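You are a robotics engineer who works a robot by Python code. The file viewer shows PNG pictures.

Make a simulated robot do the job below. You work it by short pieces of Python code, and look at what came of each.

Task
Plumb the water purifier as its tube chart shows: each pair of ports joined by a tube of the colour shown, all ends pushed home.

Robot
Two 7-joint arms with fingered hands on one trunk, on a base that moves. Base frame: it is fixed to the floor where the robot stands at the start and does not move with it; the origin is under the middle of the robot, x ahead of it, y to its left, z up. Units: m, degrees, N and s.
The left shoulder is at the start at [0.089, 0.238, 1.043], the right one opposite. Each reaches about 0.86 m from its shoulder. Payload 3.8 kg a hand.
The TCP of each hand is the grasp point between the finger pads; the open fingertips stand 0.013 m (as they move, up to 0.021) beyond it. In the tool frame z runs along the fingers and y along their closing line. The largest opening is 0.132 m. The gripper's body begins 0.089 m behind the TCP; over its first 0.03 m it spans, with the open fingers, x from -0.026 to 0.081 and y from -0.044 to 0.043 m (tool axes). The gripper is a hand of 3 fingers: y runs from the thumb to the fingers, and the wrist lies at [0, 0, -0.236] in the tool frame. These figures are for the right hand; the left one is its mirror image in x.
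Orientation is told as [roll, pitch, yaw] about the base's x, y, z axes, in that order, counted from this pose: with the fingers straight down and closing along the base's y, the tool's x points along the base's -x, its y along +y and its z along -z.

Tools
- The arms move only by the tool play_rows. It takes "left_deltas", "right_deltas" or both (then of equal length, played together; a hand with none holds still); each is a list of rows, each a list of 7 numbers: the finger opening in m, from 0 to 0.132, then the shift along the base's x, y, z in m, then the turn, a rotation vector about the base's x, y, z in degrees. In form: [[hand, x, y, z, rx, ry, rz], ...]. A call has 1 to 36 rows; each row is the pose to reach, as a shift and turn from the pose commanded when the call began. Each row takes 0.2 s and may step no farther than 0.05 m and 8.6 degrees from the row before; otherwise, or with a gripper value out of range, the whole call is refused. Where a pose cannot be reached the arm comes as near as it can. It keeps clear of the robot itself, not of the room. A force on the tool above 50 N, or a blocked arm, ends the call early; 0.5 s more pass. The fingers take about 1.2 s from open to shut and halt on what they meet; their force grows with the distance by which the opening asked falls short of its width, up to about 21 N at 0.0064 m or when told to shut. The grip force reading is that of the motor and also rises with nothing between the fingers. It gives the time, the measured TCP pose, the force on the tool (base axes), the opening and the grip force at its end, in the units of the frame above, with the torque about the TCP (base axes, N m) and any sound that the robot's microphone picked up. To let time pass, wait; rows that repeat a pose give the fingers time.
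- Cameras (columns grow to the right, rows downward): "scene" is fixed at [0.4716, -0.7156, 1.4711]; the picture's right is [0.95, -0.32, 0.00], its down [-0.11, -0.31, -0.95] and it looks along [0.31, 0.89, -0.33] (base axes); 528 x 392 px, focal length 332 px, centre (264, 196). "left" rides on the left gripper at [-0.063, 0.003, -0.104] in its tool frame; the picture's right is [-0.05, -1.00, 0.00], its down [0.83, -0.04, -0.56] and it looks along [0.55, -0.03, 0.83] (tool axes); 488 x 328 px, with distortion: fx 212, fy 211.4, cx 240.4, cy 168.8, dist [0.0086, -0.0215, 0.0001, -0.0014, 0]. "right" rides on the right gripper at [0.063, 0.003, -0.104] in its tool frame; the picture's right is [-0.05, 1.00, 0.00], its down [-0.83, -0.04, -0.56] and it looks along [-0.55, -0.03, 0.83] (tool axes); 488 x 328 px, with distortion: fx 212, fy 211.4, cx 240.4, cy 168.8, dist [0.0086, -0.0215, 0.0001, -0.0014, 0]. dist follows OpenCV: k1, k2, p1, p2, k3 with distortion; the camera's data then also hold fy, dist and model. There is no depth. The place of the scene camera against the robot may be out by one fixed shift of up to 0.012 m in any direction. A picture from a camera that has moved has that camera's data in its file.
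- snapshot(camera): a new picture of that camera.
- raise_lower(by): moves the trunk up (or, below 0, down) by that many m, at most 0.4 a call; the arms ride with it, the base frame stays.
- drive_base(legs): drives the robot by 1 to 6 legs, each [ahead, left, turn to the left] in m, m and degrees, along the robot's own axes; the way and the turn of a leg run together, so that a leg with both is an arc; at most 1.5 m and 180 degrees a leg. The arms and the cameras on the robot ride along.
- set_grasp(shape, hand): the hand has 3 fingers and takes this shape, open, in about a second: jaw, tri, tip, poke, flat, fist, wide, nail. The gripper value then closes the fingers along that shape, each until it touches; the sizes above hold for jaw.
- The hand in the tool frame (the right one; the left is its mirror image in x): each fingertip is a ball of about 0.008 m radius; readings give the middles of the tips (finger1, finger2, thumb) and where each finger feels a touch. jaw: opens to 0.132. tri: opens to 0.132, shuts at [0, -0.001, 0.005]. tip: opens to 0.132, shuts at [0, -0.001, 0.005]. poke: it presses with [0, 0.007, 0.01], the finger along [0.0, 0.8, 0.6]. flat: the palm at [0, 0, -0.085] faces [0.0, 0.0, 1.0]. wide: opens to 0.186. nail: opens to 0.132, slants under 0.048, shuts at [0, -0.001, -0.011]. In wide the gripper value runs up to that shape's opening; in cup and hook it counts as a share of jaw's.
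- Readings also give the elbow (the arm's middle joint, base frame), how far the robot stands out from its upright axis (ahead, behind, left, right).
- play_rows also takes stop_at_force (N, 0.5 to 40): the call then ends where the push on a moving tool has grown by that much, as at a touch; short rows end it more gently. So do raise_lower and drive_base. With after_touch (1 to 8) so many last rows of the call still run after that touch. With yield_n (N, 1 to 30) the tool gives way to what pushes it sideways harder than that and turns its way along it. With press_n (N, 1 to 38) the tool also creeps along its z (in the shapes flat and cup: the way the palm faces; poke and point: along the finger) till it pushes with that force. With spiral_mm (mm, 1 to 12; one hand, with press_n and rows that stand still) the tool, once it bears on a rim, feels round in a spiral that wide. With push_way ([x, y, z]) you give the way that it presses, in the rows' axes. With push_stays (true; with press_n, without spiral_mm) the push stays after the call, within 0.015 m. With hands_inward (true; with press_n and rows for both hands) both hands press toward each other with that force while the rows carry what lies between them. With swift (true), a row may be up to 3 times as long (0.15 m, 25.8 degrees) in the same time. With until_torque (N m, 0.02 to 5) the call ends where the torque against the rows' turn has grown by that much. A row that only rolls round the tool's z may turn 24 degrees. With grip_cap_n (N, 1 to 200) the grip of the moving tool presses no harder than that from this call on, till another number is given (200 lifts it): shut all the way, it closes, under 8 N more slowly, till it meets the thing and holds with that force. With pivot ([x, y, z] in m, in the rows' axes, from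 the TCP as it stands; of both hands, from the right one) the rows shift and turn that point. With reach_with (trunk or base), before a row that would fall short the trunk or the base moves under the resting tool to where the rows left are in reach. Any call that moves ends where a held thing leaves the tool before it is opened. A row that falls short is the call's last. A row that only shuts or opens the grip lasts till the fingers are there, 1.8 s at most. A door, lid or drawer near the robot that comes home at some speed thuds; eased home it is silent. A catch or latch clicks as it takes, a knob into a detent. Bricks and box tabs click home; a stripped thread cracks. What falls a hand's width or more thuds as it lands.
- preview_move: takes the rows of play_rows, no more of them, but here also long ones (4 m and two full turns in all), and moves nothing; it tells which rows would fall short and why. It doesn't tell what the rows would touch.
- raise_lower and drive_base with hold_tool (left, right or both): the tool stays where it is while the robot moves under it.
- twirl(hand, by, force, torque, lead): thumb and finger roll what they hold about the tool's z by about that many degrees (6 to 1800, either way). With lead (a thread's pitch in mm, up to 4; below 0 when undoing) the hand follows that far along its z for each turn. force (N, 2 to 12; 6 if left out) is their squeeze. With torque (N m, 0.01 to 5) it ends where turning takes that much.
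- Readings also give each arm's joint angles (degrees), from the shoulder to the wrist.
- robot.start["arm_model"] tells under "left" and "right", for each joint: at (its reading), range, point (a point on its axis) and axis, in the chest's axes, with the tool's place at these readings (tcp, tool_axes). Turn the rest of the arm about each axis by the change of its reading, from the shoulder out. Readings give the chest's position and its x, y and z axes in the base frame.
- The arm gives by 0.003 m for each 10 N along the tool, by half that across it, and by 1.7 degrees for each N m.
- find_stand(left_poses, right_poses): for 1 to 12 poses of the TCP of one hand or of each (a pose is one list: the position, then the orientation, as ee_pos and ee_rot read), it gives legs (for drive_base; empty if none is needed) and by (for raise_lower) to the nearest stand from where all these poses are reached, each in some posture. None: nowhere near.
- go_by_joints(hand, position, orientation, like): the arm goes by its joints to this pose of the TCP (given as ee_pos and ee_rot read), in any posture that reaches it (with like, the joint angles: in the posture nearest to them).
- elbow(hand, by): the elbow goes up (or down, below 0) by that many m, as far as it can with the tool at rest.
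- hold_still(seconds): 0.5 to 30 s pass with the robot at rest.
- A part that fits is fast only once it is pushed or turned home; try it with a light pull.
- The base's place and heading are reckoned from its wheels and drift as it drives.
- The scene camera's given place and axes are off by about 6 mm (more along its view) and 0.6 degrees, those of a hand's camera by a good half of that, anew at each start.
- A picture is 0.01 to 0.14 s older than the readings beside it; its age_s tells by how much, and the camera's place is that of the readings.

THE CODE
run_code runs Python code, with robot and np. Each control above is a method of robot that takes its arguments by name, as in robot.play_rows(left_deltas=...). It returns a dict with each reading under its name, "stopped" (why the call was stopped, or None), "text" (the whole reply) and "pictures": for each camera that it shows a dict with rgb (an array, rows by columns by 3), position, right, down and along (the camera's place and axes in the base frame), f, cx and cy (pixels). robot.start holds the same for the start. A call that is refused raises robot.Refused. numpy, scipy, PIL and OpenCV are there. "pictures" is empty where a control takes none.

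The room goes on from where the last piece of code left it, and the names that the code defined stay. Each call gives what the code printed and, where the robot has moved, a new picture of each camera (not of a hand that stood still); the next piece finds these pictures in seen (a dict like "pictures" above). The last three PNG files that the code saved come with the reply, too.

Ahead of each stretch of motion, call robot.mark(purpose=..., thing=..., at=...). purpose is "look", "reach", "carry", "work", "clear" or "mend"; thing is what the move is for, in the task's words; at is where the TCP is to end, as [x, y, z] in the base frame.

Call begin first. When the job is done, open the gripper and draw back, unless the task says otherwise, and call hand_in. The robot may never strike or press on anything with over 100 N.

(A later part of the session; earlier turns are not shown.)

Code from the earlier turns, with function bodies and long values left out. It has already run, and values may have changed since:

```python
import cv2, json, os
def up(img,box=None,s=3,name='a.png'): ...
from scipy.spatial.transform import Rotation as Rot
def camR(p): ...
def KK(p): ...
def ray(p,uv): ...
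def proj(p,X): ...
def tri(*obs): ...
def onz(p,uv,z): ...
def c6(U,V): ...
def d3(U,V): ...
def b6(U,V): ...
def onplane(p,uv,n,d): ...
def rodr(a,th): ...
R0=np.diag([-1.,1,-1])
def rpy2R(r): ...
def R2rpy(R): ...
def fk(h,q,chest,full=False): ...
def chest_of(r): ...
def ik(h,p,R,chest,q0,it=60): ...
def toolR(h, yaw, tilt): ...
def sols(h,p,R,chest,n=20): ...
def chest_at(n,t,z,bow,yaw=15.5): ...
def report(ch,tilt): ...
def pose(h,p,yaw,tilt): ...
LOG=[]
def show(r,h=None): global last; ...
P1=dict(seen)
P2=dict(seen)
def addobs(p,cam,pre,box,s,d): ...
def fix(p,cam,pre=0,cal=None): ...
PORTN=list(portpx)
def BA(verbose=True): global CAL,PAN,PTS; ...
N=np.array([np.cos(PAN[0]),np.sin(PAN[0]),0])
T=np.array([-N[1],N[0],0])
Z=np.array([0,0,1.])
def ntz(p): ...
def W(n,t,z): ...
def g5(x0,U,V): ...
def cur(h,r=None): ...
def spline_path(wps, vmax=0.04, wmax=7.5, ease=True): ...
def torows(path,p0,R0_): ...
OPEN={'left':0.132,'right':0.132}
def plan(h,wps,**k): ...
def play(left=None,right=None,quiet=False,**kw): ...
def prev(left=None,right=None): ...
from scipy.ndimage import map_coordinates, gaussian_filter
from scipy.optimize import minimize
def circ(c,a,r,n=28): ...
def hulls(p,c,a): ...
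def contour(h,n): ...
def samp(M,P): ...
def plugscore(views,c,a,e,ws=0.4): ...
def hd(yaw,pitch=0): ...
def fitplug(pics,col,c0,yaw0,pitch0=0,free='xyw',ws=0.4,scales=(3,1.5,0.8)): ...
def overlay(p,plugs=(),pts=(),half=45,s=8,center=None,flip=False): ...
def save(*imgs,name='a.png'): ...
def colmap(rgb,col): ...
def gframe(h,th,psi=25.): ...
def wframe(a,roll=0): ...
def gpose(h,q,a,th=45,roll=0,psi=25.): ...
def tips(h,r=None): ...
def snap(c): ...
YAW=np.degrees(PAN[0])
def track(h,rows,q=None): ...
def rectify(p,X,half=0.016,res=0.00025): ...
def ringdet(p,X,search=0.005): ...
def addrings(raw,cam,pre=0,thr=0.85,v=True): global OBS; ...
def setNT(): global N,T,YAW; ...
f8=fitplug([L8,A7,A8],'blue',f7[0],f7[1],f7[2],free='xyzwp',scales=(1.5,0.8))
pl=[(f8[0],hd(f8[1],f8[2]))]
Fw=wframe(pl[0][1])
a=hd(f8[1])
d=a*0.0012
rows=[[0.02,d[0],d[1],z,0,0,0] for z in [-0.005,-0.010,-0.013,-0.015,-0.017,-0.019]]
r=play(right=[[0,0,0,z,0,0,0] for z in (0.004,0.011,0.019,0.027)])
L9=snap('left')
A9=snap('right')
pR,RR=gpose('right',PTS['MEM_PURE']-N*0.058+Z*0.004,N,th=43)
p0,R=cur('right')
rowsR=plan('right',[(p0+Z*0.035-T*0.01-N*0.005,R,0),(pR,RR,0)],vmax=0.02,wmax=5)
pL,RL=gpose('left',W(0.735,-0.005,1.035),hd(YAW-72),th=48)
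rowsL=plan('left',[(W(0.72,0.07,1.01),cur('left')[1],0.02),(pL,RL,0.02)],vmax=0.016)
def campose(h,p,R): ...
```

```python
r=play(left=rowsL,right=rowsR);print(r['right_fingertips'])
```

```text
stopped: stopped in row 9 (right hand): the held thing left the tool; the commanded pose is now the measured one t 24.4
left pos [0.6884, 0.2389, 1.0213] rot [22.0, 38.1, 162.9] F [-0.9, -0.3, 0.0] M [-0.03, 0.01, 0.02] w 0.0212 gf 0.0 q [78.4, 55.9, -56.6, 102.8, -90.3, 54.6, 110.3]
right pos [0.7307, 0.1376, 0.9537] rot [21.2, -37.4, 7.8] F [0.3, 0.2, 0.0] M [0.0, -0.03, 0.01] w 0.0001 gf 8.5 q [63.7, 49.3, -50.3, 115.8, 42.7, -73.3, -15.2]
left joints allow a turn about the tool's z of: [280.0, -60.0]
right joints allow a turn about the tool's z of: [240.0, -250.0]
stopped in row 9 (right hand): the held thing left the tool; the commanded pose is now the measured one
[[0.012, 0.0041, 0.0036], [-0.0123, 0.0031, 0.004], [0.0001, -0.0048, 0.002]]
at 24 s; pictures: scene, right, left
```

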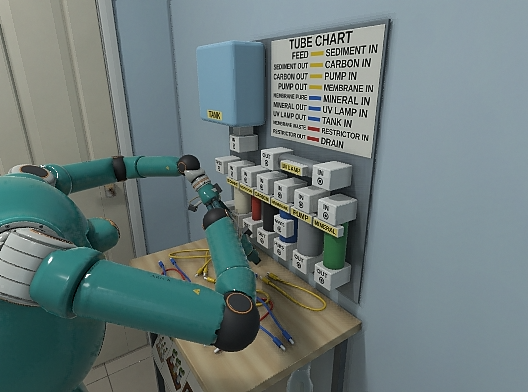

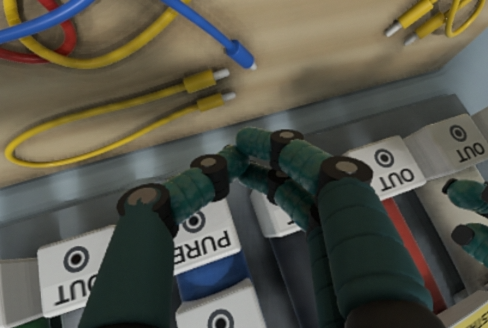

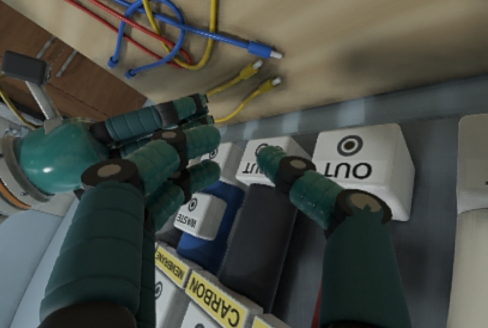

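```python
P10=dict(seen);r10=last
addrings(P10['left'],'left');addrings(P10['right'],'right');BA();setNT()
def topview(p,z=0.855,res=0.0006,box=(0.44,0.90,-0.37,0.35)):
    nn=np.arange(box[1],box[0],-res);tt=np.arange(box[3],box[2],-res);TT,NN=np.meshgrid(tt,nn)
    P=NN.reshape(-1,1)*N+TT.reshape(-1,1)*T+Z*z;c=(P-p['position'])@camR(p)
    x,y=c[:,0]/c[:,2],c[:,1]/c[:,2];r2=x*x+y*y;d=p.get('dist',[0]*5);k=1+d[0]*r2+d[1]*r2*r2
    u=p['f']*(x*k+2*d[2]*x*y+d[3]*(r2+2*x*x))+p['cx']-0.5;v=p.get('fy',p['f'])*(y*k+d[2]*(r2+2*y*y)+2*d[3]*x*y)+p['cy']-0.5
    bad=(c[:,2]<0.01)|(r2>2.4);u[bad]=-10;v[bad]=-10
    o=cv2.remap(p['rgb'],u.reshape(TT.shape).astype(np.float32),v.reshape(TT.shape).astype(np.float32),cv2.INTER_CUBIC)
    for t in np.arange(-0.35,0.36,0.05):
        x=int((box[3]-t)/res);cv2.line(o,(x,0),(x,6),(255,255,255),1);cv2.putText(o,'%.2f'%t,(x-18,18),0,0.4,(255,0,255),1)
        for n in np.arange(0.45,0.9,0.05): cv2.circle(o,(x,int((box[1]-n)/res)),1,(255,255,255),-1)
    for n in np.arange(0.45,0.9,0.05): cv2.putText(o,'%.2f'%n,(0,int((box[1]-n)/res)+4),0,0.4,(255,0,255),1)
    return o
bx=(0.55,0.86,-0.25,0.1)
save(topview(fix(P2['right'],'right'),box=bx),topview(fix(P10['left'],'left'),box=bx))
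up(P10['left']['rgb'][::-1,::-1],(240,150,488,328),5,'b.png')
```

```text
left RES_OUT 0.98 dt,dz mm 0.2 -1.3
right SED_OUT 0.98 dt,dz mm 0.2 -1.9
right RES_OUT 0.97 dt,dz mm 0.1 -1.8
right PUMP_OUT 0.98 dt,dz mm -2.7 -2.1
rms px 0.22326484577059283
{'scene': array([-0.0019,  0.0118,  0.0084, -0.0039,  0.0017, -0.0015]), 'right': array([-0.0024, -0.0025, -0.0009, -0.004 ,  0.0015,  0.0009]), 'left': array([ 0.0036, -0.0024,  0.0021,  0.0021, -0.0088,  0.0004]), 'odo': array([-0.0003, -0.0002,  0.0054])}
panel 15.897121117163088 0.8030123021489624
  big right RB2 [ 0.0349 -0.8178]
at 24 s; pictures: a.png, b.png
```

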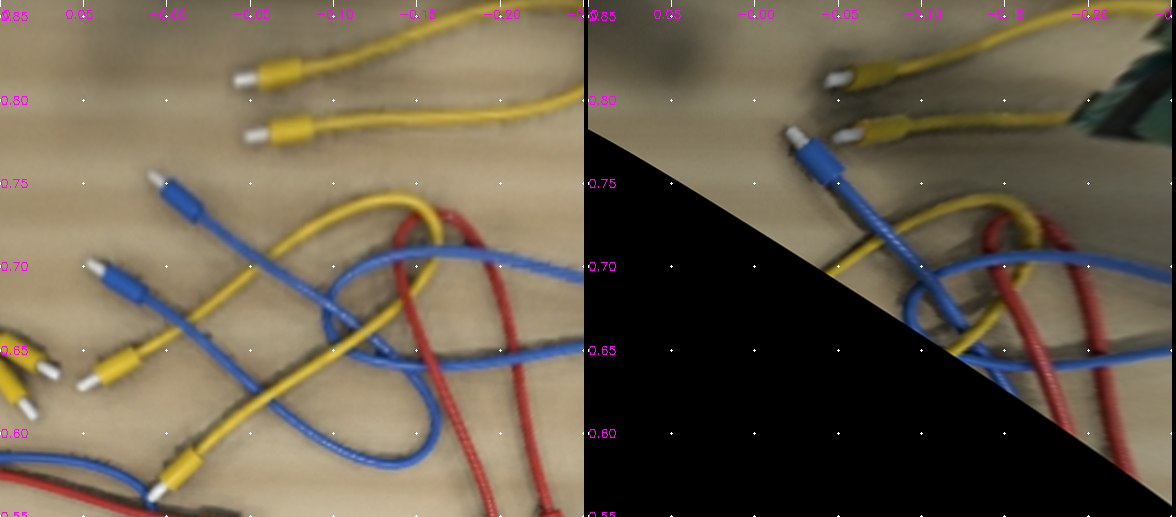

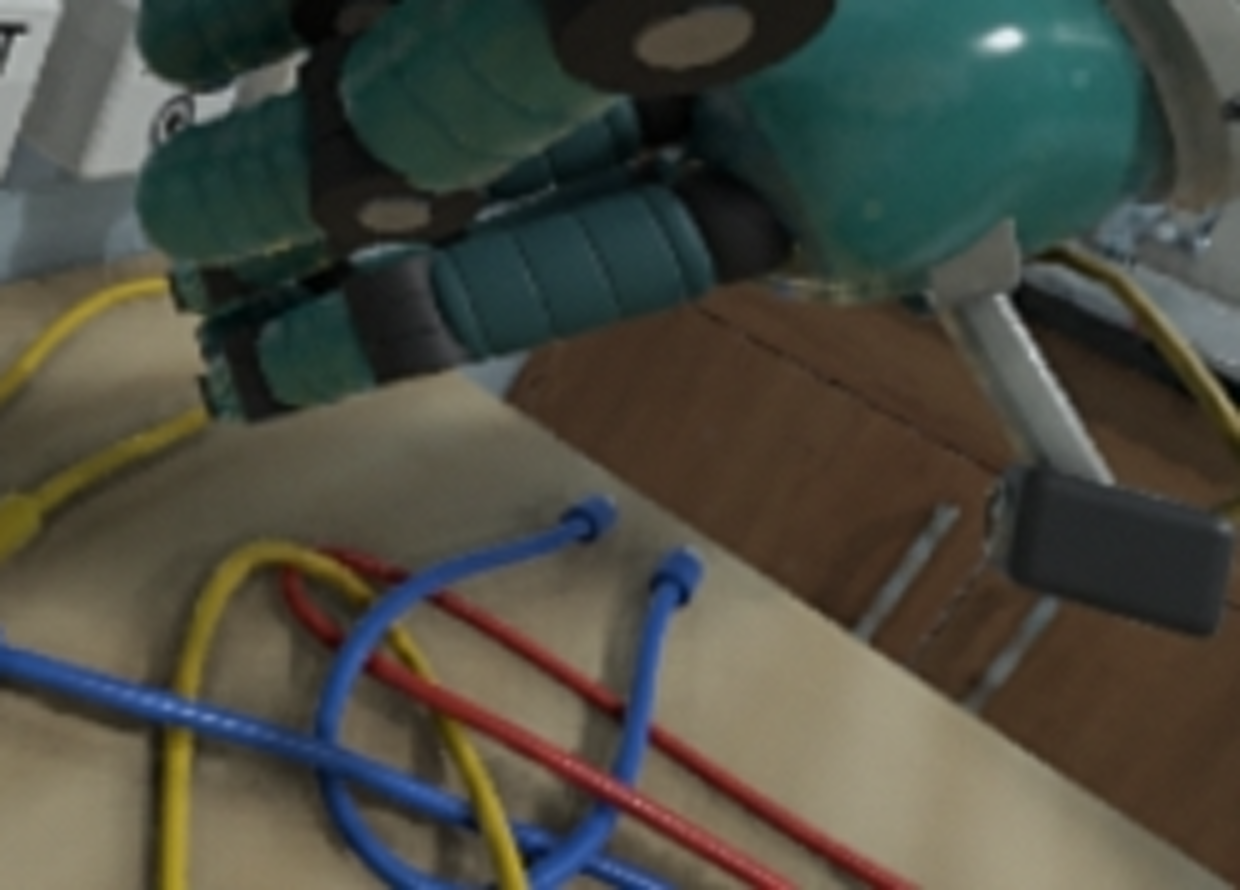

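```python
a1=topview(fix(P2['right'],'right'));a2=topview(fix(P2['left'],'left'));a3=topview(fix(P1['right'],'right',1))
m=(a1.sum(2)<5)[...,None];o=np.where(m,a2,a1);o[int((0.90-0.56)/0.0006):,:int(0.43/0.0006)]=a2[int((0.90-0.56)/0.0006):,:int(0.43/0.0006)]
m=(o.sum(2)<5)[...,None];o=np.where(m,a3,o)
save(o)
```

```text
at 24 s; pictures: a.png
```

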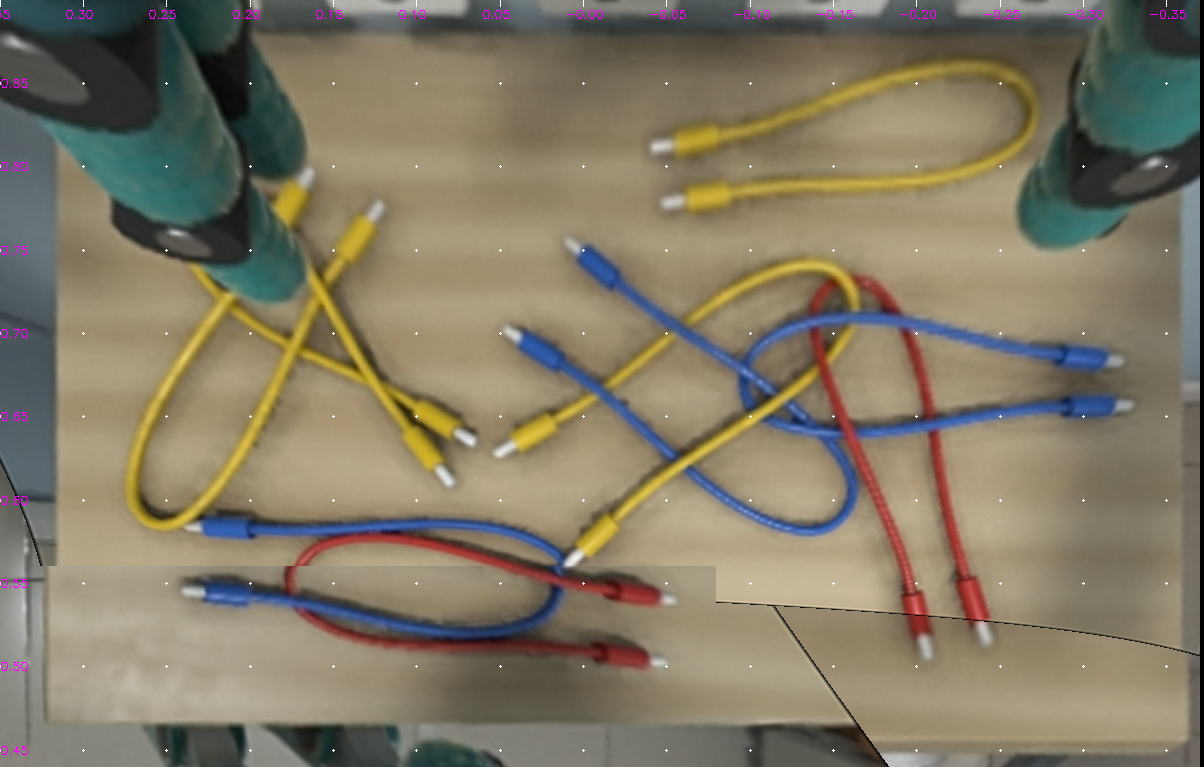

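```python
def vpose(yaw): return Rot.from_euler('z',yaw,degrees=True).as_matrix()@R0
pl0,Rl0=cur('left')
pL=W(0.615,0.268,0.925);RL=vpose(YAW-8)
rowsL=plan('left',[(W(0.66,0.16,1.0),Rot.from_euler('xyz',[5,15,95],degrees=True).as_matrix()@R0,0.05),(pL,RL,0.12)],wmax=8.2)
OPEN['right']=0.0
pR,RR=gpose('right',W(0.66,-0.14,1.04),hd(YAW+25),th=50)
rowsR=plan('right',[(pR,RR,0.03)],vmax=0.02)
prev(left=rowsL,right=rowsR)
robot.mark(purpose='reach',thing='yellow tube',at=W(0.615,0.268,0.86).tolist())
r=play(left=rowsL,right=rowsR)
r=robot.set_grasp(shape='nail',hand='left');show(r,'left');print(r['left_fingertips']);OPEN['left']=0.132
```

```text
20 rows: every row is in reach
left fingertips at the last pose, as now bent (base frame): [[0.528, 0.446, 0.92], [0.504, 0.443, 0.92], [0.521, 0.408, 0.921]]
right fingertips at the last pose, as now bent (base frame): [[0.667, 0.047, 1.038], [0.685, 0.049, 1.054], [0.678, 0.04, 1.044]]
stopped: None t 28.9
left pos [0.5172, 0.4268, 0.9252] rot [-0.1, -0.3, 8.0] F [0.5, 0.6, -0.1] M [0.0, -0.04, 0.03] w 0.1195 gf 0.0 q [71.2, 72.6, -59.6, 115.2, -92.5, 87.9, -39.7]
right pos [0.6749, 0.0436, 1.0471] rot [26.4, -44.0, 5.0] F [-1.3, 0.2, 0.0] M [0.01, 0.01, 0.0] w 0.0295 gf 0.1 q [56.4, 71.9, -35.2, 139.9, 51.6, -71.4, -10.3]
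left joints allow a turn about the tool's z of: [130.0, -210.0]
right joints allow a turn about the tool's z of: [230.0, -180.0]
stopped: None t 29.8
left pos [0.5175, 0.4267, 0.9254] rot [0.0, -0.2, 8.1] F [0.6, -0.1, -0.7] M [0.02, 0.03, -0.03] w 0.1314 gf 0.1 q [71.3, 72.5, -59.6, 115.2, -92.5, 88.0, -39.6]
[[-0.012, 0.0737, 0.0057], [0.0121, 0.074, 0.0057], [-0.0005, -0.0748, 0.0045]]
at 30 s; pictures: scene, right, left
```

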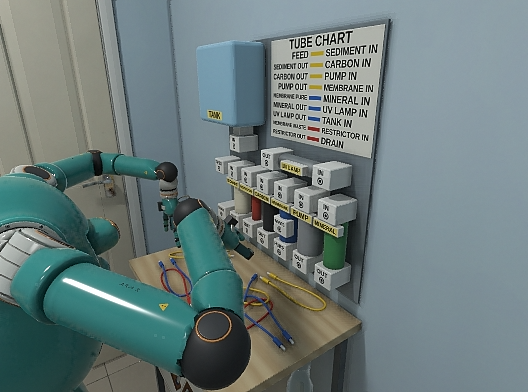

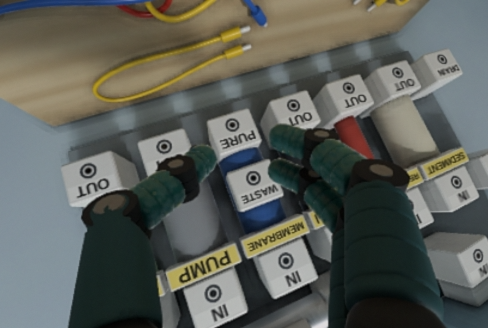

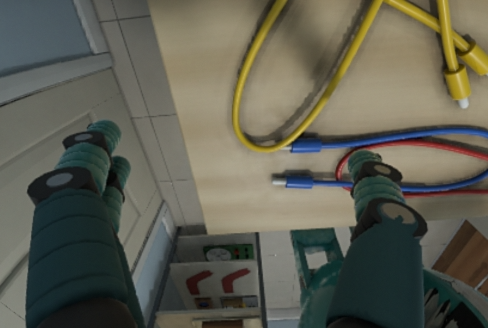

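```python
P11=dict(seen);r11=last
addrings(P11['right'],'right');BA();setNT()
for k in PORTN: print(k,ntz(PTS[k]))
def tubepts(p,col,z,n,t0,span=0.012):
    tt=np.arange(t0-span,t0+span,0.0002);v=samp(colmap(p['rgb'],col),proj(p,[W(n,t,z) for t in tt]));v=np.clip(v-(v.max()+v.min())/2,0,None)>0
    return tt[v].mean().round(4),(v.sum()*0.0002).round(4)
for z in (0.854,0.86):
    for n in (0.605,0.615,0.625,0.64):
        print(z,n,[tubepts(p,'yellow',z,n,0.268) for p in (fix(P11['left'],'left'),fix(P2['left'],'left'),fix(P2['right'],'right'))])
```

```text
right MEM_IN 0.98 dt,dz mm -0.1 0.3
right PUMP_IN 0.98 dt,dz mm -0.5 -0.2
right DRAIN 0.95 dt,dz mm 0.2 -0.6
right SED_OUT 0.98 dt,dz mm 0.8 0.2
right RES_OUT 0.98 dt,dz mm 1.0 0.2
right CAR_OUT 0.99 dt,dz mm 0.3 -0.3
right MEM_PURE 0.99 dt,dz mm 0.5 0.1
right PUMP_OUT 0.98 dt,dz mm 1.2 0.8
right MIN_OUT 0.98 dt,dz mm 1.8 0.2
right MEM_WASTE 0.99 dt,dz mm 0.4 -0.1
right TANK_IN 0.95 dt,dz mm -4.1 -0.9
rms px 0.23782739114446555
{'scene': array([-0.0003,  0.0086,  0.0122, -0.0069,  0.0004,  0.0002]), 'right': array([-0.0022, -0.002 , -0.0009, -0.004 ,  0.0012, -0.0002]), 'left': array([ 0.0029, -0.0021,  0.0018,  0.0019, -0.0058,  0.0006]), 'odo': array([ 0.0006, -0.0001,  0.006 ])}
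panel 15.978578532290623 0.8029250062220136
  big right SED_OUT [-0.8507 -0.1473]
  big right BA1 [ 0.8108 -0.1486]
  big right RB2 [-0.0141 -0.847 ]
FEED [0.8029 0.2545 1.148 ]
SED_IN [0.8029 0.1644 1.1466]
RES_IN [0.8029 0.0714 1.1506]
CAR_IN [ 0.8029 -0.0213  1.1496]
MEM_IN [ 0.8029 -0.1131  1.1487]
PUMP_IN [ 0.8029 -0.2031  1.1487]
MIN_IN [ 0.8029 -0.293   1.1493]
DRAIN [0.8029 0.2528 0.969 ]
SED_OUT [0.8029 0.157  0.9685]
RES_OUT [0.8029 0.0668 0.9684]
CAR_OUT [ 0.8029 -0.0229  0.9689]
MEM_PURE [ 0.8029 -0.113   0.9687]
PUMP_OUT [ 0.8029 -0.2037  0.9681]
MIN_OUT [ 0.8029 -0.2932  0.9686]
MEM_WASTE [ 0.8029 -0.113   1.0438]
UV_OUT [ 0.8029 -0.0463  1.2292]
UV_IN [ 0.8029 -0.2673  1.2289]
TANK_IN [0.8029 0.1377 1.2494]
0.854 0.605 [(np.float64(0.2695), np.float64(0.0056)), (np.float64(0.2699), np.float64(0.006)), (np.float64(0.2711), np.float64(0.0076))]
0.854 0.615 [(np.float64(0.2702), np.float64(0.0054)), (np.float64(0.2704), np.float64(0.0058)), (np.float64(0.2709), np.float64(0.0076))]
0.854 0.625 [(np.float64(0.2689), np.float64(0.0052)), (np.float64(0.2692), np.float64(0.0058)), (np.float64(0.269), np.float64(0.0078))]
0.854 0.64 [(np.float64(0.2647), np.float64(0.0056)), (np.float64(0.2647), np.float64(0.006)), (np.float64(0.2644), np.float64(0.0082))]
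0.86 0.605 [(np.float64(0.2684), np.float64(0.0058)), (np.float64(0.2706), np.float64(0.0058)), (np.float64(0.2659), np.float64(0.0076))]
0.86 0.615 [(np.float64(0.2699), np.float64(0.0052)), (np.float64(0.2714), np.float64(0.0058)), (np.float64(0.2654), np.float64(0.0074))]
0.86 0.625 [(np.float64(0.2689), np.float64(0.0052)), (np.float64(0.2702), np.float64(0.0058)), (np.float64(0.2635), np.float64(0.0076))]
0.86 0.64 [(np.float64(0.265), np.float64(0.0054)), (np.float64(0.2657), np.float64(0.006)), (np.float64(0.2594), np.float64(0.007))]
at 30 s; pictures: none, as the robot has not moved
```

```python
RL=vpose(YAW-4);pL=W(0.617,0.2695,0.875)
rowsL=plan('left',[(pL+Z*0.02,RL,0.02),(pL,RL,0.018)],vmax=0.012)
r=play(left=rowsL);print(r['left_fingertips'],[ntz(t) for t in tips('left')])
```

```text
stopped: None t 31.4
left pos [0.5201, 0.4288, 0.8754] rot [-0.1, 0.0, 11.8] F [0.7, 0.1, 0.4] M [0.01, 0.01, 0.0] w 0.0481 gf 0.0 q [67.8, 70.2, -63.5, 113.0, -97.8, 83.1, -36.6]
left joints allow a turn about the tool's z of: [130.0, -210.0]
[[-0.0118, 0.0248, -0.0101], [0.012, 0.0252, -0.0105], [0.0004, -0.0367, -0.004]] [array([0.6316, 0.293 , 0.8855]), array([0.6079, 0.2951, 0.8859]), array([0.615 , 0.2325, 0.8795])]
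at 31 s; pictures: scene, left
```

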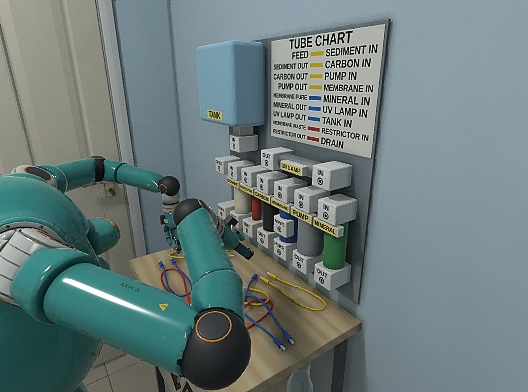

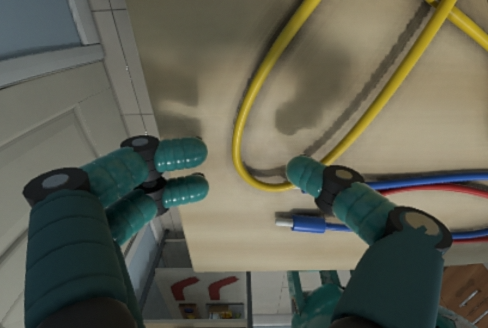

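```python
rows=[[0.018,0,0,z,0,0,0] for z in [-0.003,-0.007,-0.012,-0.017,-0.021,-0.024,-0.027,-0.030,-0.033]]
r=play(left=rows,stop_at_force=2.5);print(r['left_fingertips'],[ntz(t) for t in tips('left')])
Lx=snap('left');save(overlay(Lx,[],tips('left'),half=90,s=6,center=(240,165)))
```

```text
stopped: stopped in row 9 (left hand): the force on the tool changed by as much as was asked; the commanded pose now lies on the row's line, as far along as the tool got t 34.3
left pos [0.5201, 0.4283, 0.8469] rot [-0.1, 0.0, 11.8] F [-1.0, 0.4, 1.9] M [0.0, -0.01, 0.01] w 0.0183 gf 0.1 q [65.4, 68.5, -64.9, 111.6, -101.0, 80.8, -36.8]
left_touch: [[-0.0119, 0.0169, -0.0038], [0.0119, 0.0171, -0.0032], [-0.0001, -0.0181, -0.0036]]
left joints allow a turn about the tool's z of: [130.0, -210.0]
stopped in row 9 (left hand): the force on the tool changed by as much as was asked; the commanded pose now lies on the row's line, as far along as the tool got
[[-0.0125, 0.0174, -0.0113], [0.0116, 0.0174, -0.0108], [-0.0005, -0.0179, -0.0113]] [array([0.6316, 0.285 , 0.8582]), array([0.6076, 0.2868, 0.8577]), array([0.6171, 0.2507, 0.8582])]
crop origin 150 75 scale 6
at 34 s; pictures: scene, left, a.png
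```

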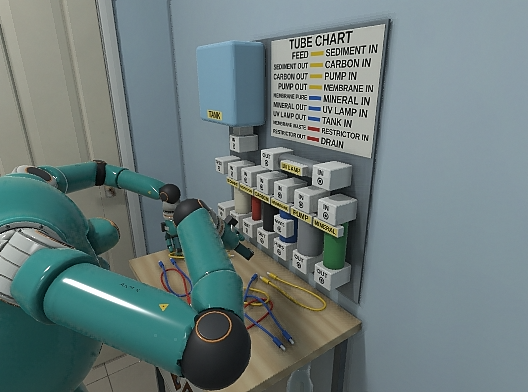

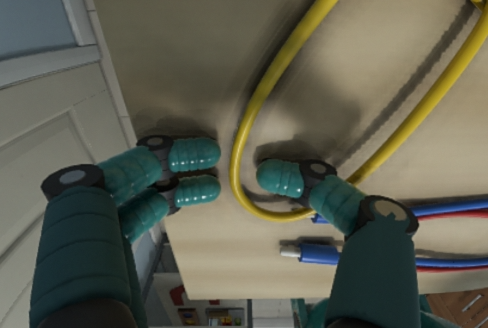

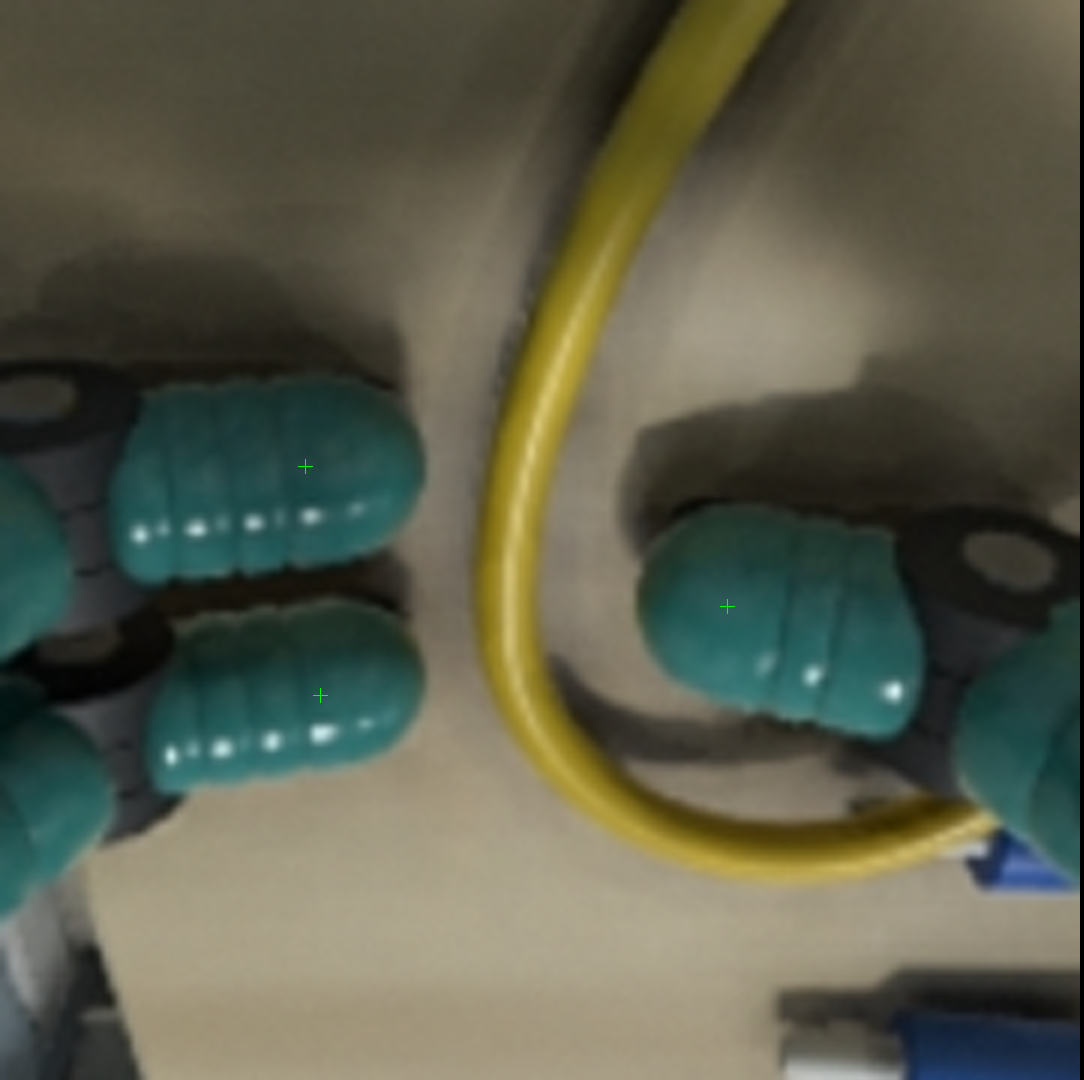

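```python
r=play(left=[[0,0,0,0,0,0,0]]*2,press_n=3,grip_cap_n=6);print(r['left_fingertips'])
La=snap('left');ta=tips('left')
robot.mark(purpose='carry',thing='yellow tube',at=W(0.617,0.24,1.0).tolist())
r=play(left=[[0,0,0,z,0,0,0] for z in (0.006,0.014,0.022,0.03,0.04)]);print(r['left_fingertips'])
Lx=snap('left');save(overlay(La,[],ta,half=58,s=6,center=(240,165)),overlay(Lx,[],tips('left'),half=58,s=6,center=(240,165)))
```

```text
stopped: None t 35.6
left pos [0.5197, 0.429, 0.8484] rot [0.0, -0.1, 11.8] F [-2.2, 2.6, 6.6] M [-0.01, 0.0, -0.02] w 0.0003 gf 6.2 q [65.4, 68.6, -64.8, 111.6, -100.9, 80.9, -36.8]
left_mean force: [-0.37, 0.82, 5.12]
left_touch: [[-0.0116, 0.0041, -0.0024], [0.0122, 0.0065, -0.0021], [-0.0003, -0.0092, -0.002]]
right_mean force: [-0.13, 0.1, 0.2]
left joints allow a turn about the tool's z of: [130.0, -210.0]
[[-0.0126, 0.0039, -0.0095], [0.0126, 0.0064, -0.0102], [-0.0001, -0.012, -0.0113]]
stopped: None t 37.1
left pos [0.5194, 0.427, 0.8855] rot [0.0, 0.0, 11.7] F [0.6, -1.4, 0.6] M [0.04, -0.03, 0.01] w 0.0003 gf 6.7 q [68.4, 70.7, -62.4, 113.6, -96.8, 84.3, -36.4]
left joints allow a turn about the tool's z of: [130.0, -210.0]
[[-0.0119, 0.0051, -0.0095], [0.0126, 0.0064, -0.0102], [-0.0006, -0.009, -0.0104]]
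crop origin 182 107 scale 6
crop origin 182 107 scale 6
at 37 s; pictures: scene, left, a.png
```

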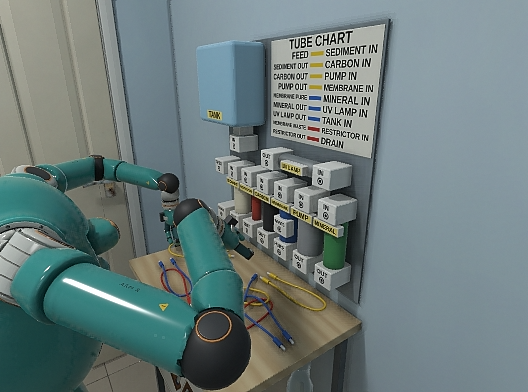

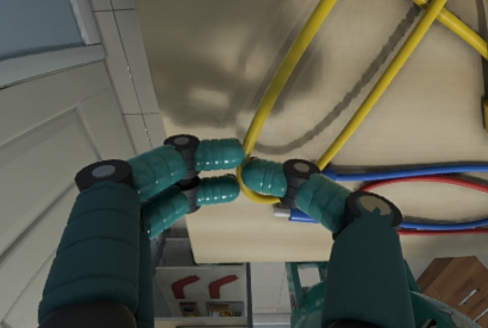

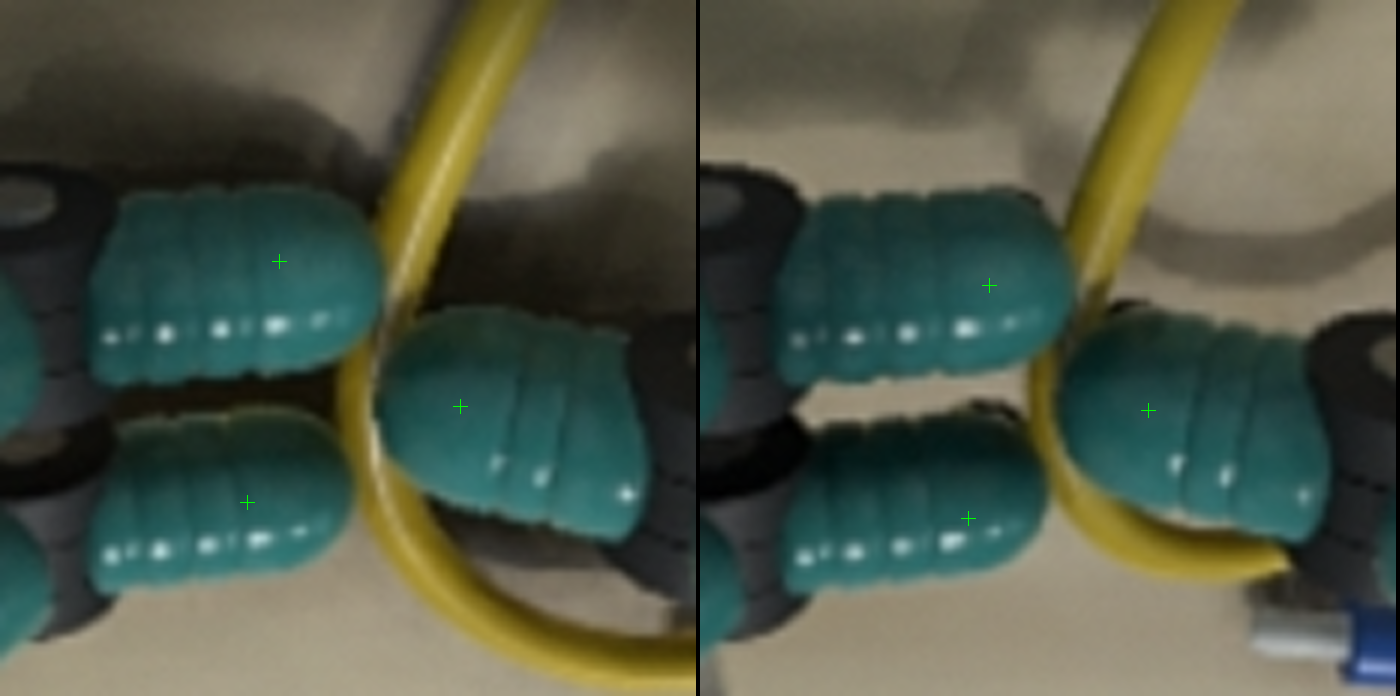

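```python
p0,R=cur('left')
robot.mark(purpose='carry',thing='yellow tube',at=W(0.615,0.24,1.02).tolist())
r=play(left=plan('left',[(W(0.615,0.24,1.02),R,0)],vmax=0.018));print(r['left_fingertips'])
```

```text
stopped: None t 39.2
left pos [0.5261, 0.4028, 1.0207] rot [0.2, 0.0, 11.8] F [-0.7, -0.1, -0.1] M [0.02, 0.04, -0.01] w 0.0003 gf 6.0 q [82.2, 70.9, -54.9, 113.9, -82.6, 98.5, -32.0]
left joints allow a turn about the tool's z of: [140.0, -200.0]
[[-0.0119, 0.0051, -0.0095], [0.0126, 0.0064, -0.0102], [-0.0006, -0.009, -0.0104]]
at 39 s; pictures: scene, left
```

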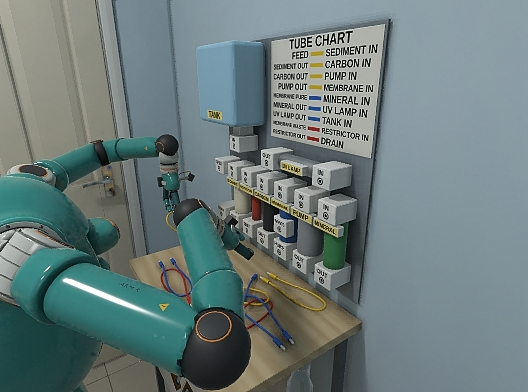

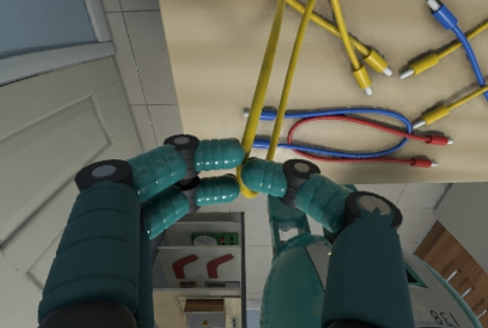

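```python
p0,R=cur('left')
Rt=rodr(N,np.radians(-30))@R
print(ntz(Rt[:,2]))
rowsL=plan('left',[(W(0.605,0.22,1.10),rodr(N,np.radians(-12))@R,0),(W(0.60,0.13,1.17),Rt,0)],vmax=0.018)
pR,RR=gpose('right',W(0.65,-0.09,1.02),hd(YAW+75),th=52)
rowsR=plan('right',[(pR,RR,0.04)],vmax=0.02,wmax=5)
prev(left=rowsL,right=rowsR)
robot.mark(purpose='carry',thing='yellow tube',at=W(0.60,0.13,1.17).tolist())
r=play(left=rowsL,right=rowsR);print(r['left_fingertips'])
```

```text
[ 0.0003 -0.497  -0.8678]
12 rows: every row is in reach
left fingertips at the last pose, as now bent (base frame): [[0.55, 0.3, 1.176], [0.526, 0.296, 1.175], [0.54, 0.286, 1.184]]
right fingertips at the last pose, as now bent (base frame): [[0.627, 0.094, 1.023], [0.637, 0.108, 1.041], [0.674, 0.089, 1.017]]
stopped: None t 42.0
left pos [0.5402, 0.288, 1.169] rot [-30.1, -1.9, 12.1] F [0.8, -0.4, -0.9] M [-0.01, 0.02, 0.02] w 0.0003 gf 6.2 q [88.5, 69.0, -41.0, 108.7, -60.6, 87.9, -26.8]
right pos [0.6528, 0.0915, 1.0278] rot [28.2, -45.7, 54.0] F [-0.8, 0.1, -0.7] M [0.01, 0.04, -0.01] w 0.0376 gf 0.0 q [54.5, 68.8, -36.1, 116.1, 103.5, -53.0, -91.2]
left joints allow a turn about the tool's z of: [150.0, -210.0]
right joints allow a turn about the tool's z of: [310.0, -80.0]
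[[-0.012, 0.006, -0.0106], [0.0126, 0.0064, -0.0102], [-0.0006, -0.009, -0.0104]]
at 42 s; pictures: scene, right, left
```

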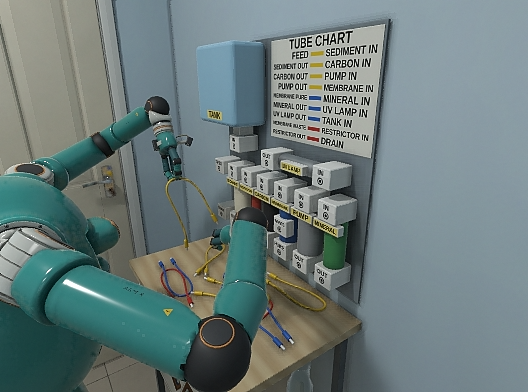

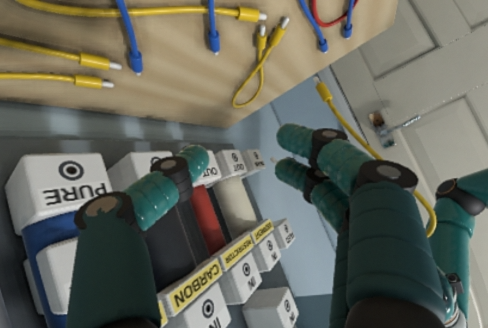

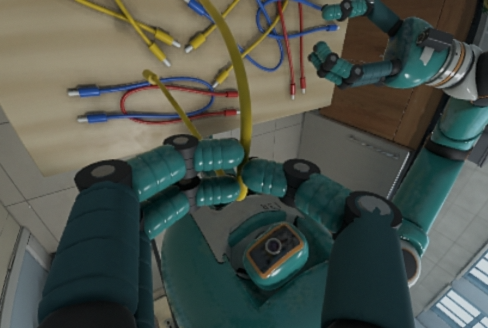

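```python
P12=dict(seen);r12=last
up(P12['scene']['rgb'],(140,140,270,290),7,'a.png');up(P12['right']['rgb'],(240,50,470,260),5,'b.png');up(P12['left']['rgb'],(110,0,300,210),5,'c.png')
```

```text
at 42 s; pictures: a.png, b.png, c.png
```

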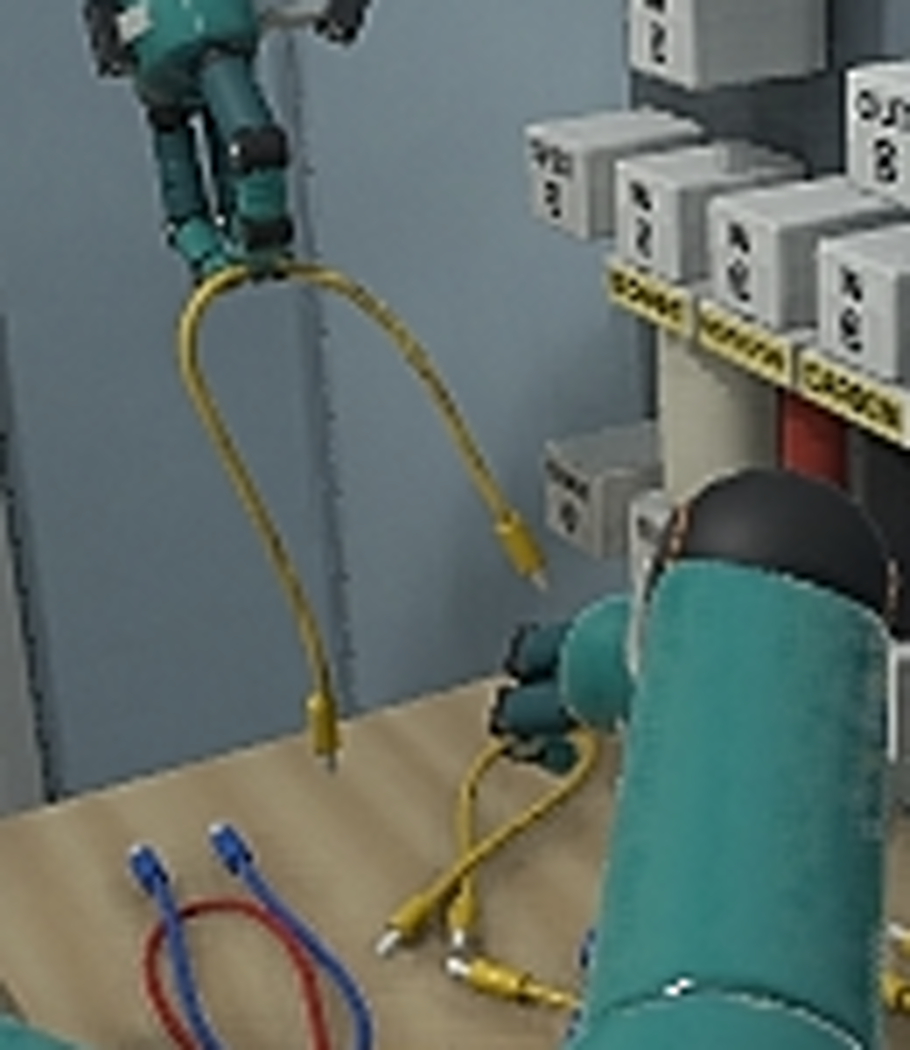

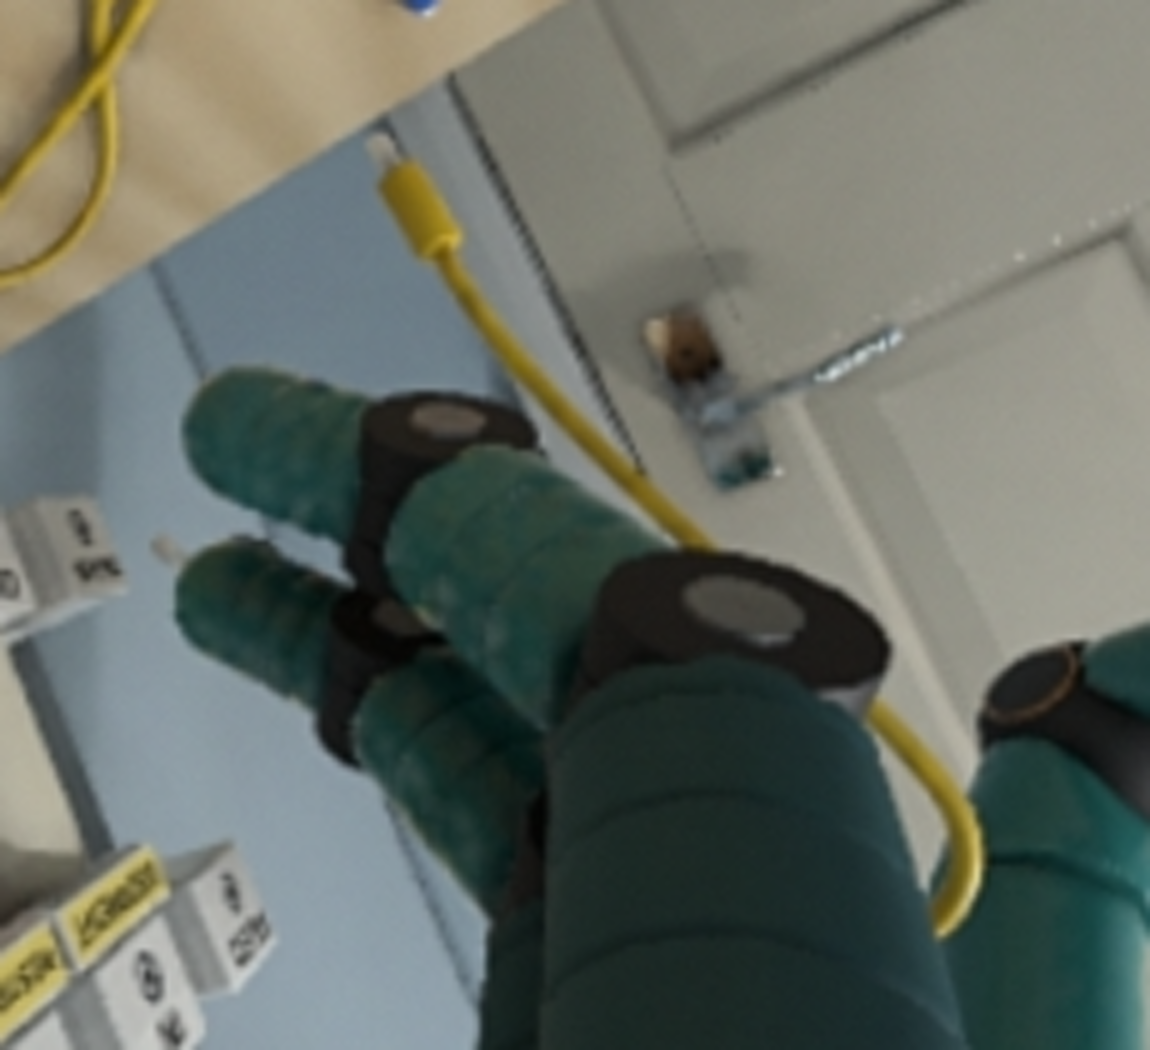

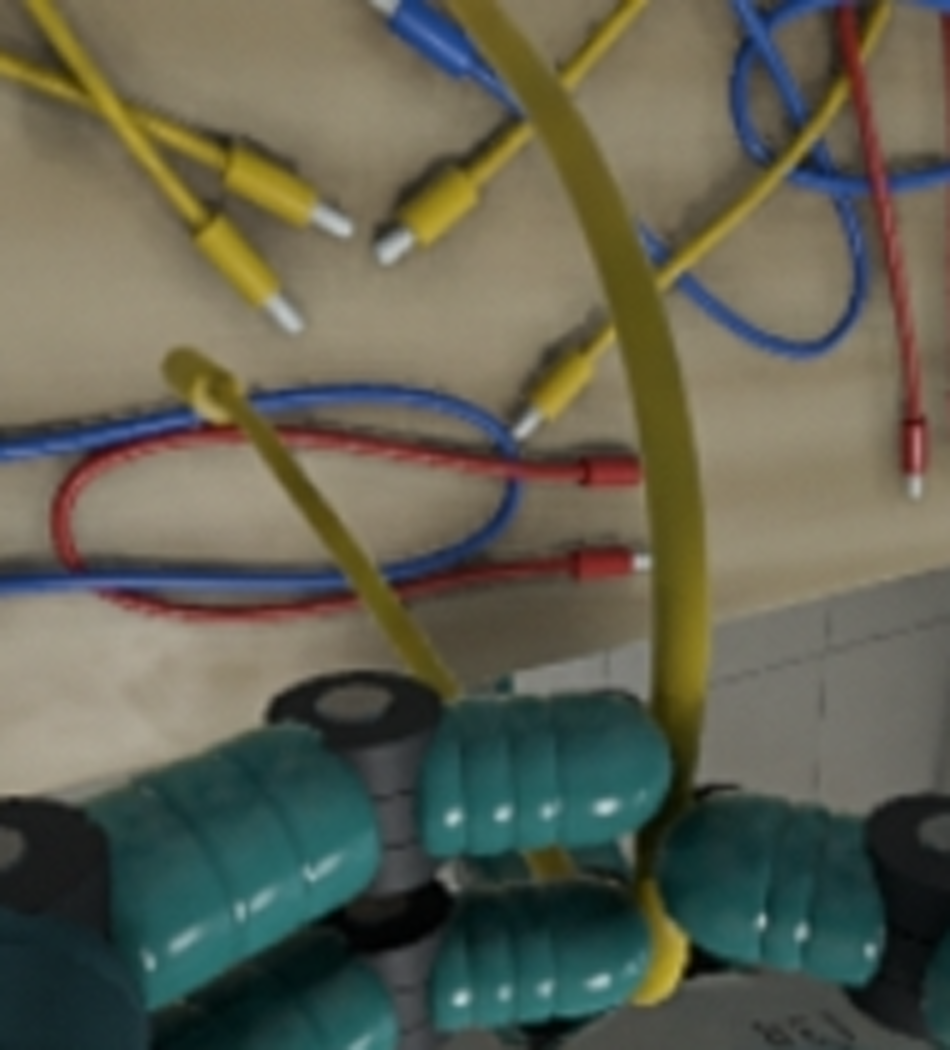

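```python
Sc=fix(P12['scene'],'scene');Rc=fix(P12['right'],'right');Lc=fix(P12['left'],'left')
s7=lambda U,V:(140+U/7,140+V/7);r5_=lambda U,V:(240+U/5,50+V/5);l5_=lambda U,V:(110+U/5,V/5)
tA=tri((Sc,s7(548,590)),(Rc,r5_(157,543)));print('A tip',ntz(tA[0]),tA[1])
rA=onplane(Sc,s7(508,517),T,T@tA[0]);print(ntz(rA))
rB=tri((Sc,s7(320,692)),(Rc,r5_(440,245)),(Lc,l5_(215,398)));tB=tri((Sc,s7(332,772)),(Rc,r5_(375,135)));print(ntz(rB[0]),rB[1],ntz(tB[0]),tB[1])
d=tB[0]-rB[0];print(np.linalg.norm(d),ntz(d/np.linalg.norm(d)))
print('pinch',ntz(np.mean(tips('left'),0)))
ch=chest_of(last);print(ntz(ch[0]),ntz(fk('right',last['right_joint angles'],ch,True)[2][1]))
```

```text
A tip [0.7086 0.0932 1.0079] [0.0001, 0.0001]
[0.6903 0.0932 1.0494]
[0.6103 0.1323 0.9634] [0.0039, 0.0031, 0.0018] [0.614  0.1415 0.9191] [0.0005, 0.0005]
0.04533469111033895 [ 0.0823  0.2022 -0.9759]
pinch [0.5987 0.1344 1.1774]
[0.1905 0.0128 1.176 ] [ 0.2273 -0.2278  1.178 ]
at 42 s; pictures: none, as the robot has not moved
```

```python
def unit(v): v=np.array(v,float);return v/np.linalg.norm(v)
def groove(h,q,a,out,th=70):
    # plug axis a through q; camera side of the hand toward 'out'; hand axis (90-th) off the plug
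    o=unit(out-a*(out@a));b=np.radians(90-th)
    z=a*np.cos(b)-o*np.sin(b);c=a*np.sin(b)+o*np.cos(b);x=c if h=='right' else -c
    R=np.c_[x,np.cross(z,x),z];return q-R@np.array([0,0.0005,0.0045]),R
aB=unit(d);cB=tB[0]-aB*0.029
pg,Rg=groove('right',cB-aB*0.003,aB,-T)
print(ntz(pg),R2rpy(Rg))
rows=plan('right',[(pg-T*0.045,Rg,0.04)],vmax=0.03)
prev(right=rows)
for o in track('right',rows)[::3]: print(o[0].round(0),o[1],o[2])
robot.mark(purpose='reach',thing='end of the yellow tube',at=pg.tolist())
r=play(right=rows)
```

```text
[0.6115 0.1326 0.9542] [ -5.6598 -31.5429 108.9464]
8 rows: every row is in reach
right fingertips at the last pose, as now bent (base frame): [[0.541, 0.239, 0.94], [0.534, 0.258, 0.953], [0.591, 0.262, 0.953]]
[ 57.  67. -38. 116. 101. -54. -92.] True [ 0.4185 -0.4817  1.1162]
[ 67.  54. -49. 115.  89. -60. -93.] True [ 0.4775 -0.4223  1.1084]
[ 77.  40. -59. 110.  79. -66. -97.] True [ 0.5253 -0.3407  1.111 ]
stopped: None t 45.4
right pos [0.5648, 0.2515, 0.9538] rot [-5.6, -31.4, 109.1] F [0.7, 0.8, -0.3] M [0.0, 0.01, -0.01] w 0.0378 gf 0.1 q [77.5, 37.3, -59.8, 108.6, 77.9, -68.1, -98.2]
right joints allow a turn about the tool's z of: [290.0, -70.0]
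at 45 s; pictures: scene, right
```

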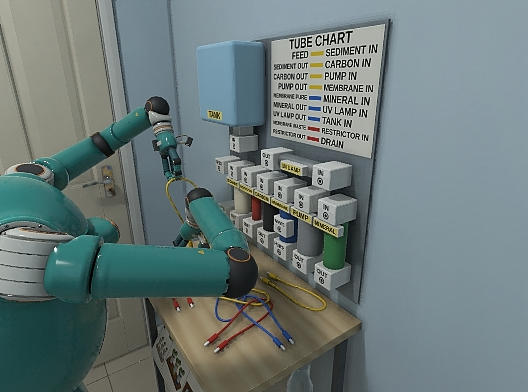

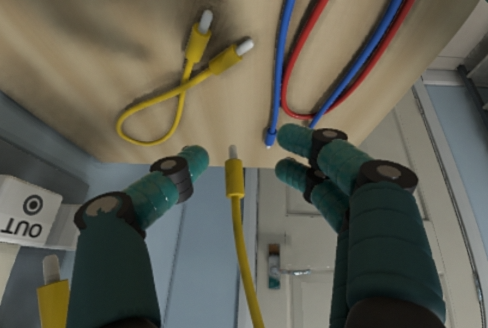

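```python
P13=dict(seen)
def frame_a(a):
    e1=unit(np.cross(a,[0.31,0.22,0.92]) if abs(a@[0.31,0.22,0.92])<0.9 else np.cross(a,[1,0,0]));return e1,np.cross(a,e1)
def fit5(pics,col,c0,a0,ws=0.4,scales=(3,1.5,0.8),prior=None,wts=None):
    e1,e2=frame_a(a0);x=np.zeros(5)
    def un(x): return c0+x[:3]/1000,unit(a0+(e1*x[3]+e2*x[4])*0.05)
    for e in scales:
        views=[(p,gaussian_filter(colmap(p['rgb'],col),e*0.5),gaussian_filter(colmap(p['rgb'],'white'),e*0.4)) for p in pics]
        def f(x):
            c,a=un(x);return -sum((wts[i] if wts else 1)*plugscore([v],c,a,e,ws) for i,v in enumerate(views))+(prior(c,a) if prior else 0)
        s=minimize(f,x,method='Nelder-Mead',options=dict(initial_simplex=np.vstack([x,x+np.eye(5)*e]),xatol=0.03,fatol=1e-4,maxfev=700));x=s.x
    return (*un(x),round(-s.fun/len(pics),3))
R13=fix(P13['right'],'right');L13=snap('left')
c,a,s=fit5([R13,Rc,L13],'yellow',cB,aB);print(ntz(c),ntz(a),s)
c1,a1,s=fit5([R13],'yellow',c,a);print(ntz(c1),ntz(a1),s)
save(overlay(R13,[(c,a)],half=35,s=7),overlay(Rc,[(c,a)],half=25,s=9),overlay(L13,[(c,a)],half=25,s=9))
```

```text
[0.612  0.1446 0.9448] [ 0.0818 -0.0119 -0.9966] 0.151
[0.6193 0.116  0.9502] [ 0.0649 -0.4557 -0.8877] 0.291
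crop origin 211 150 scale 7
crop origin 298 67 scale 9
crop origin 114 53 scale 9
at 45 s; pictures: a.png
```

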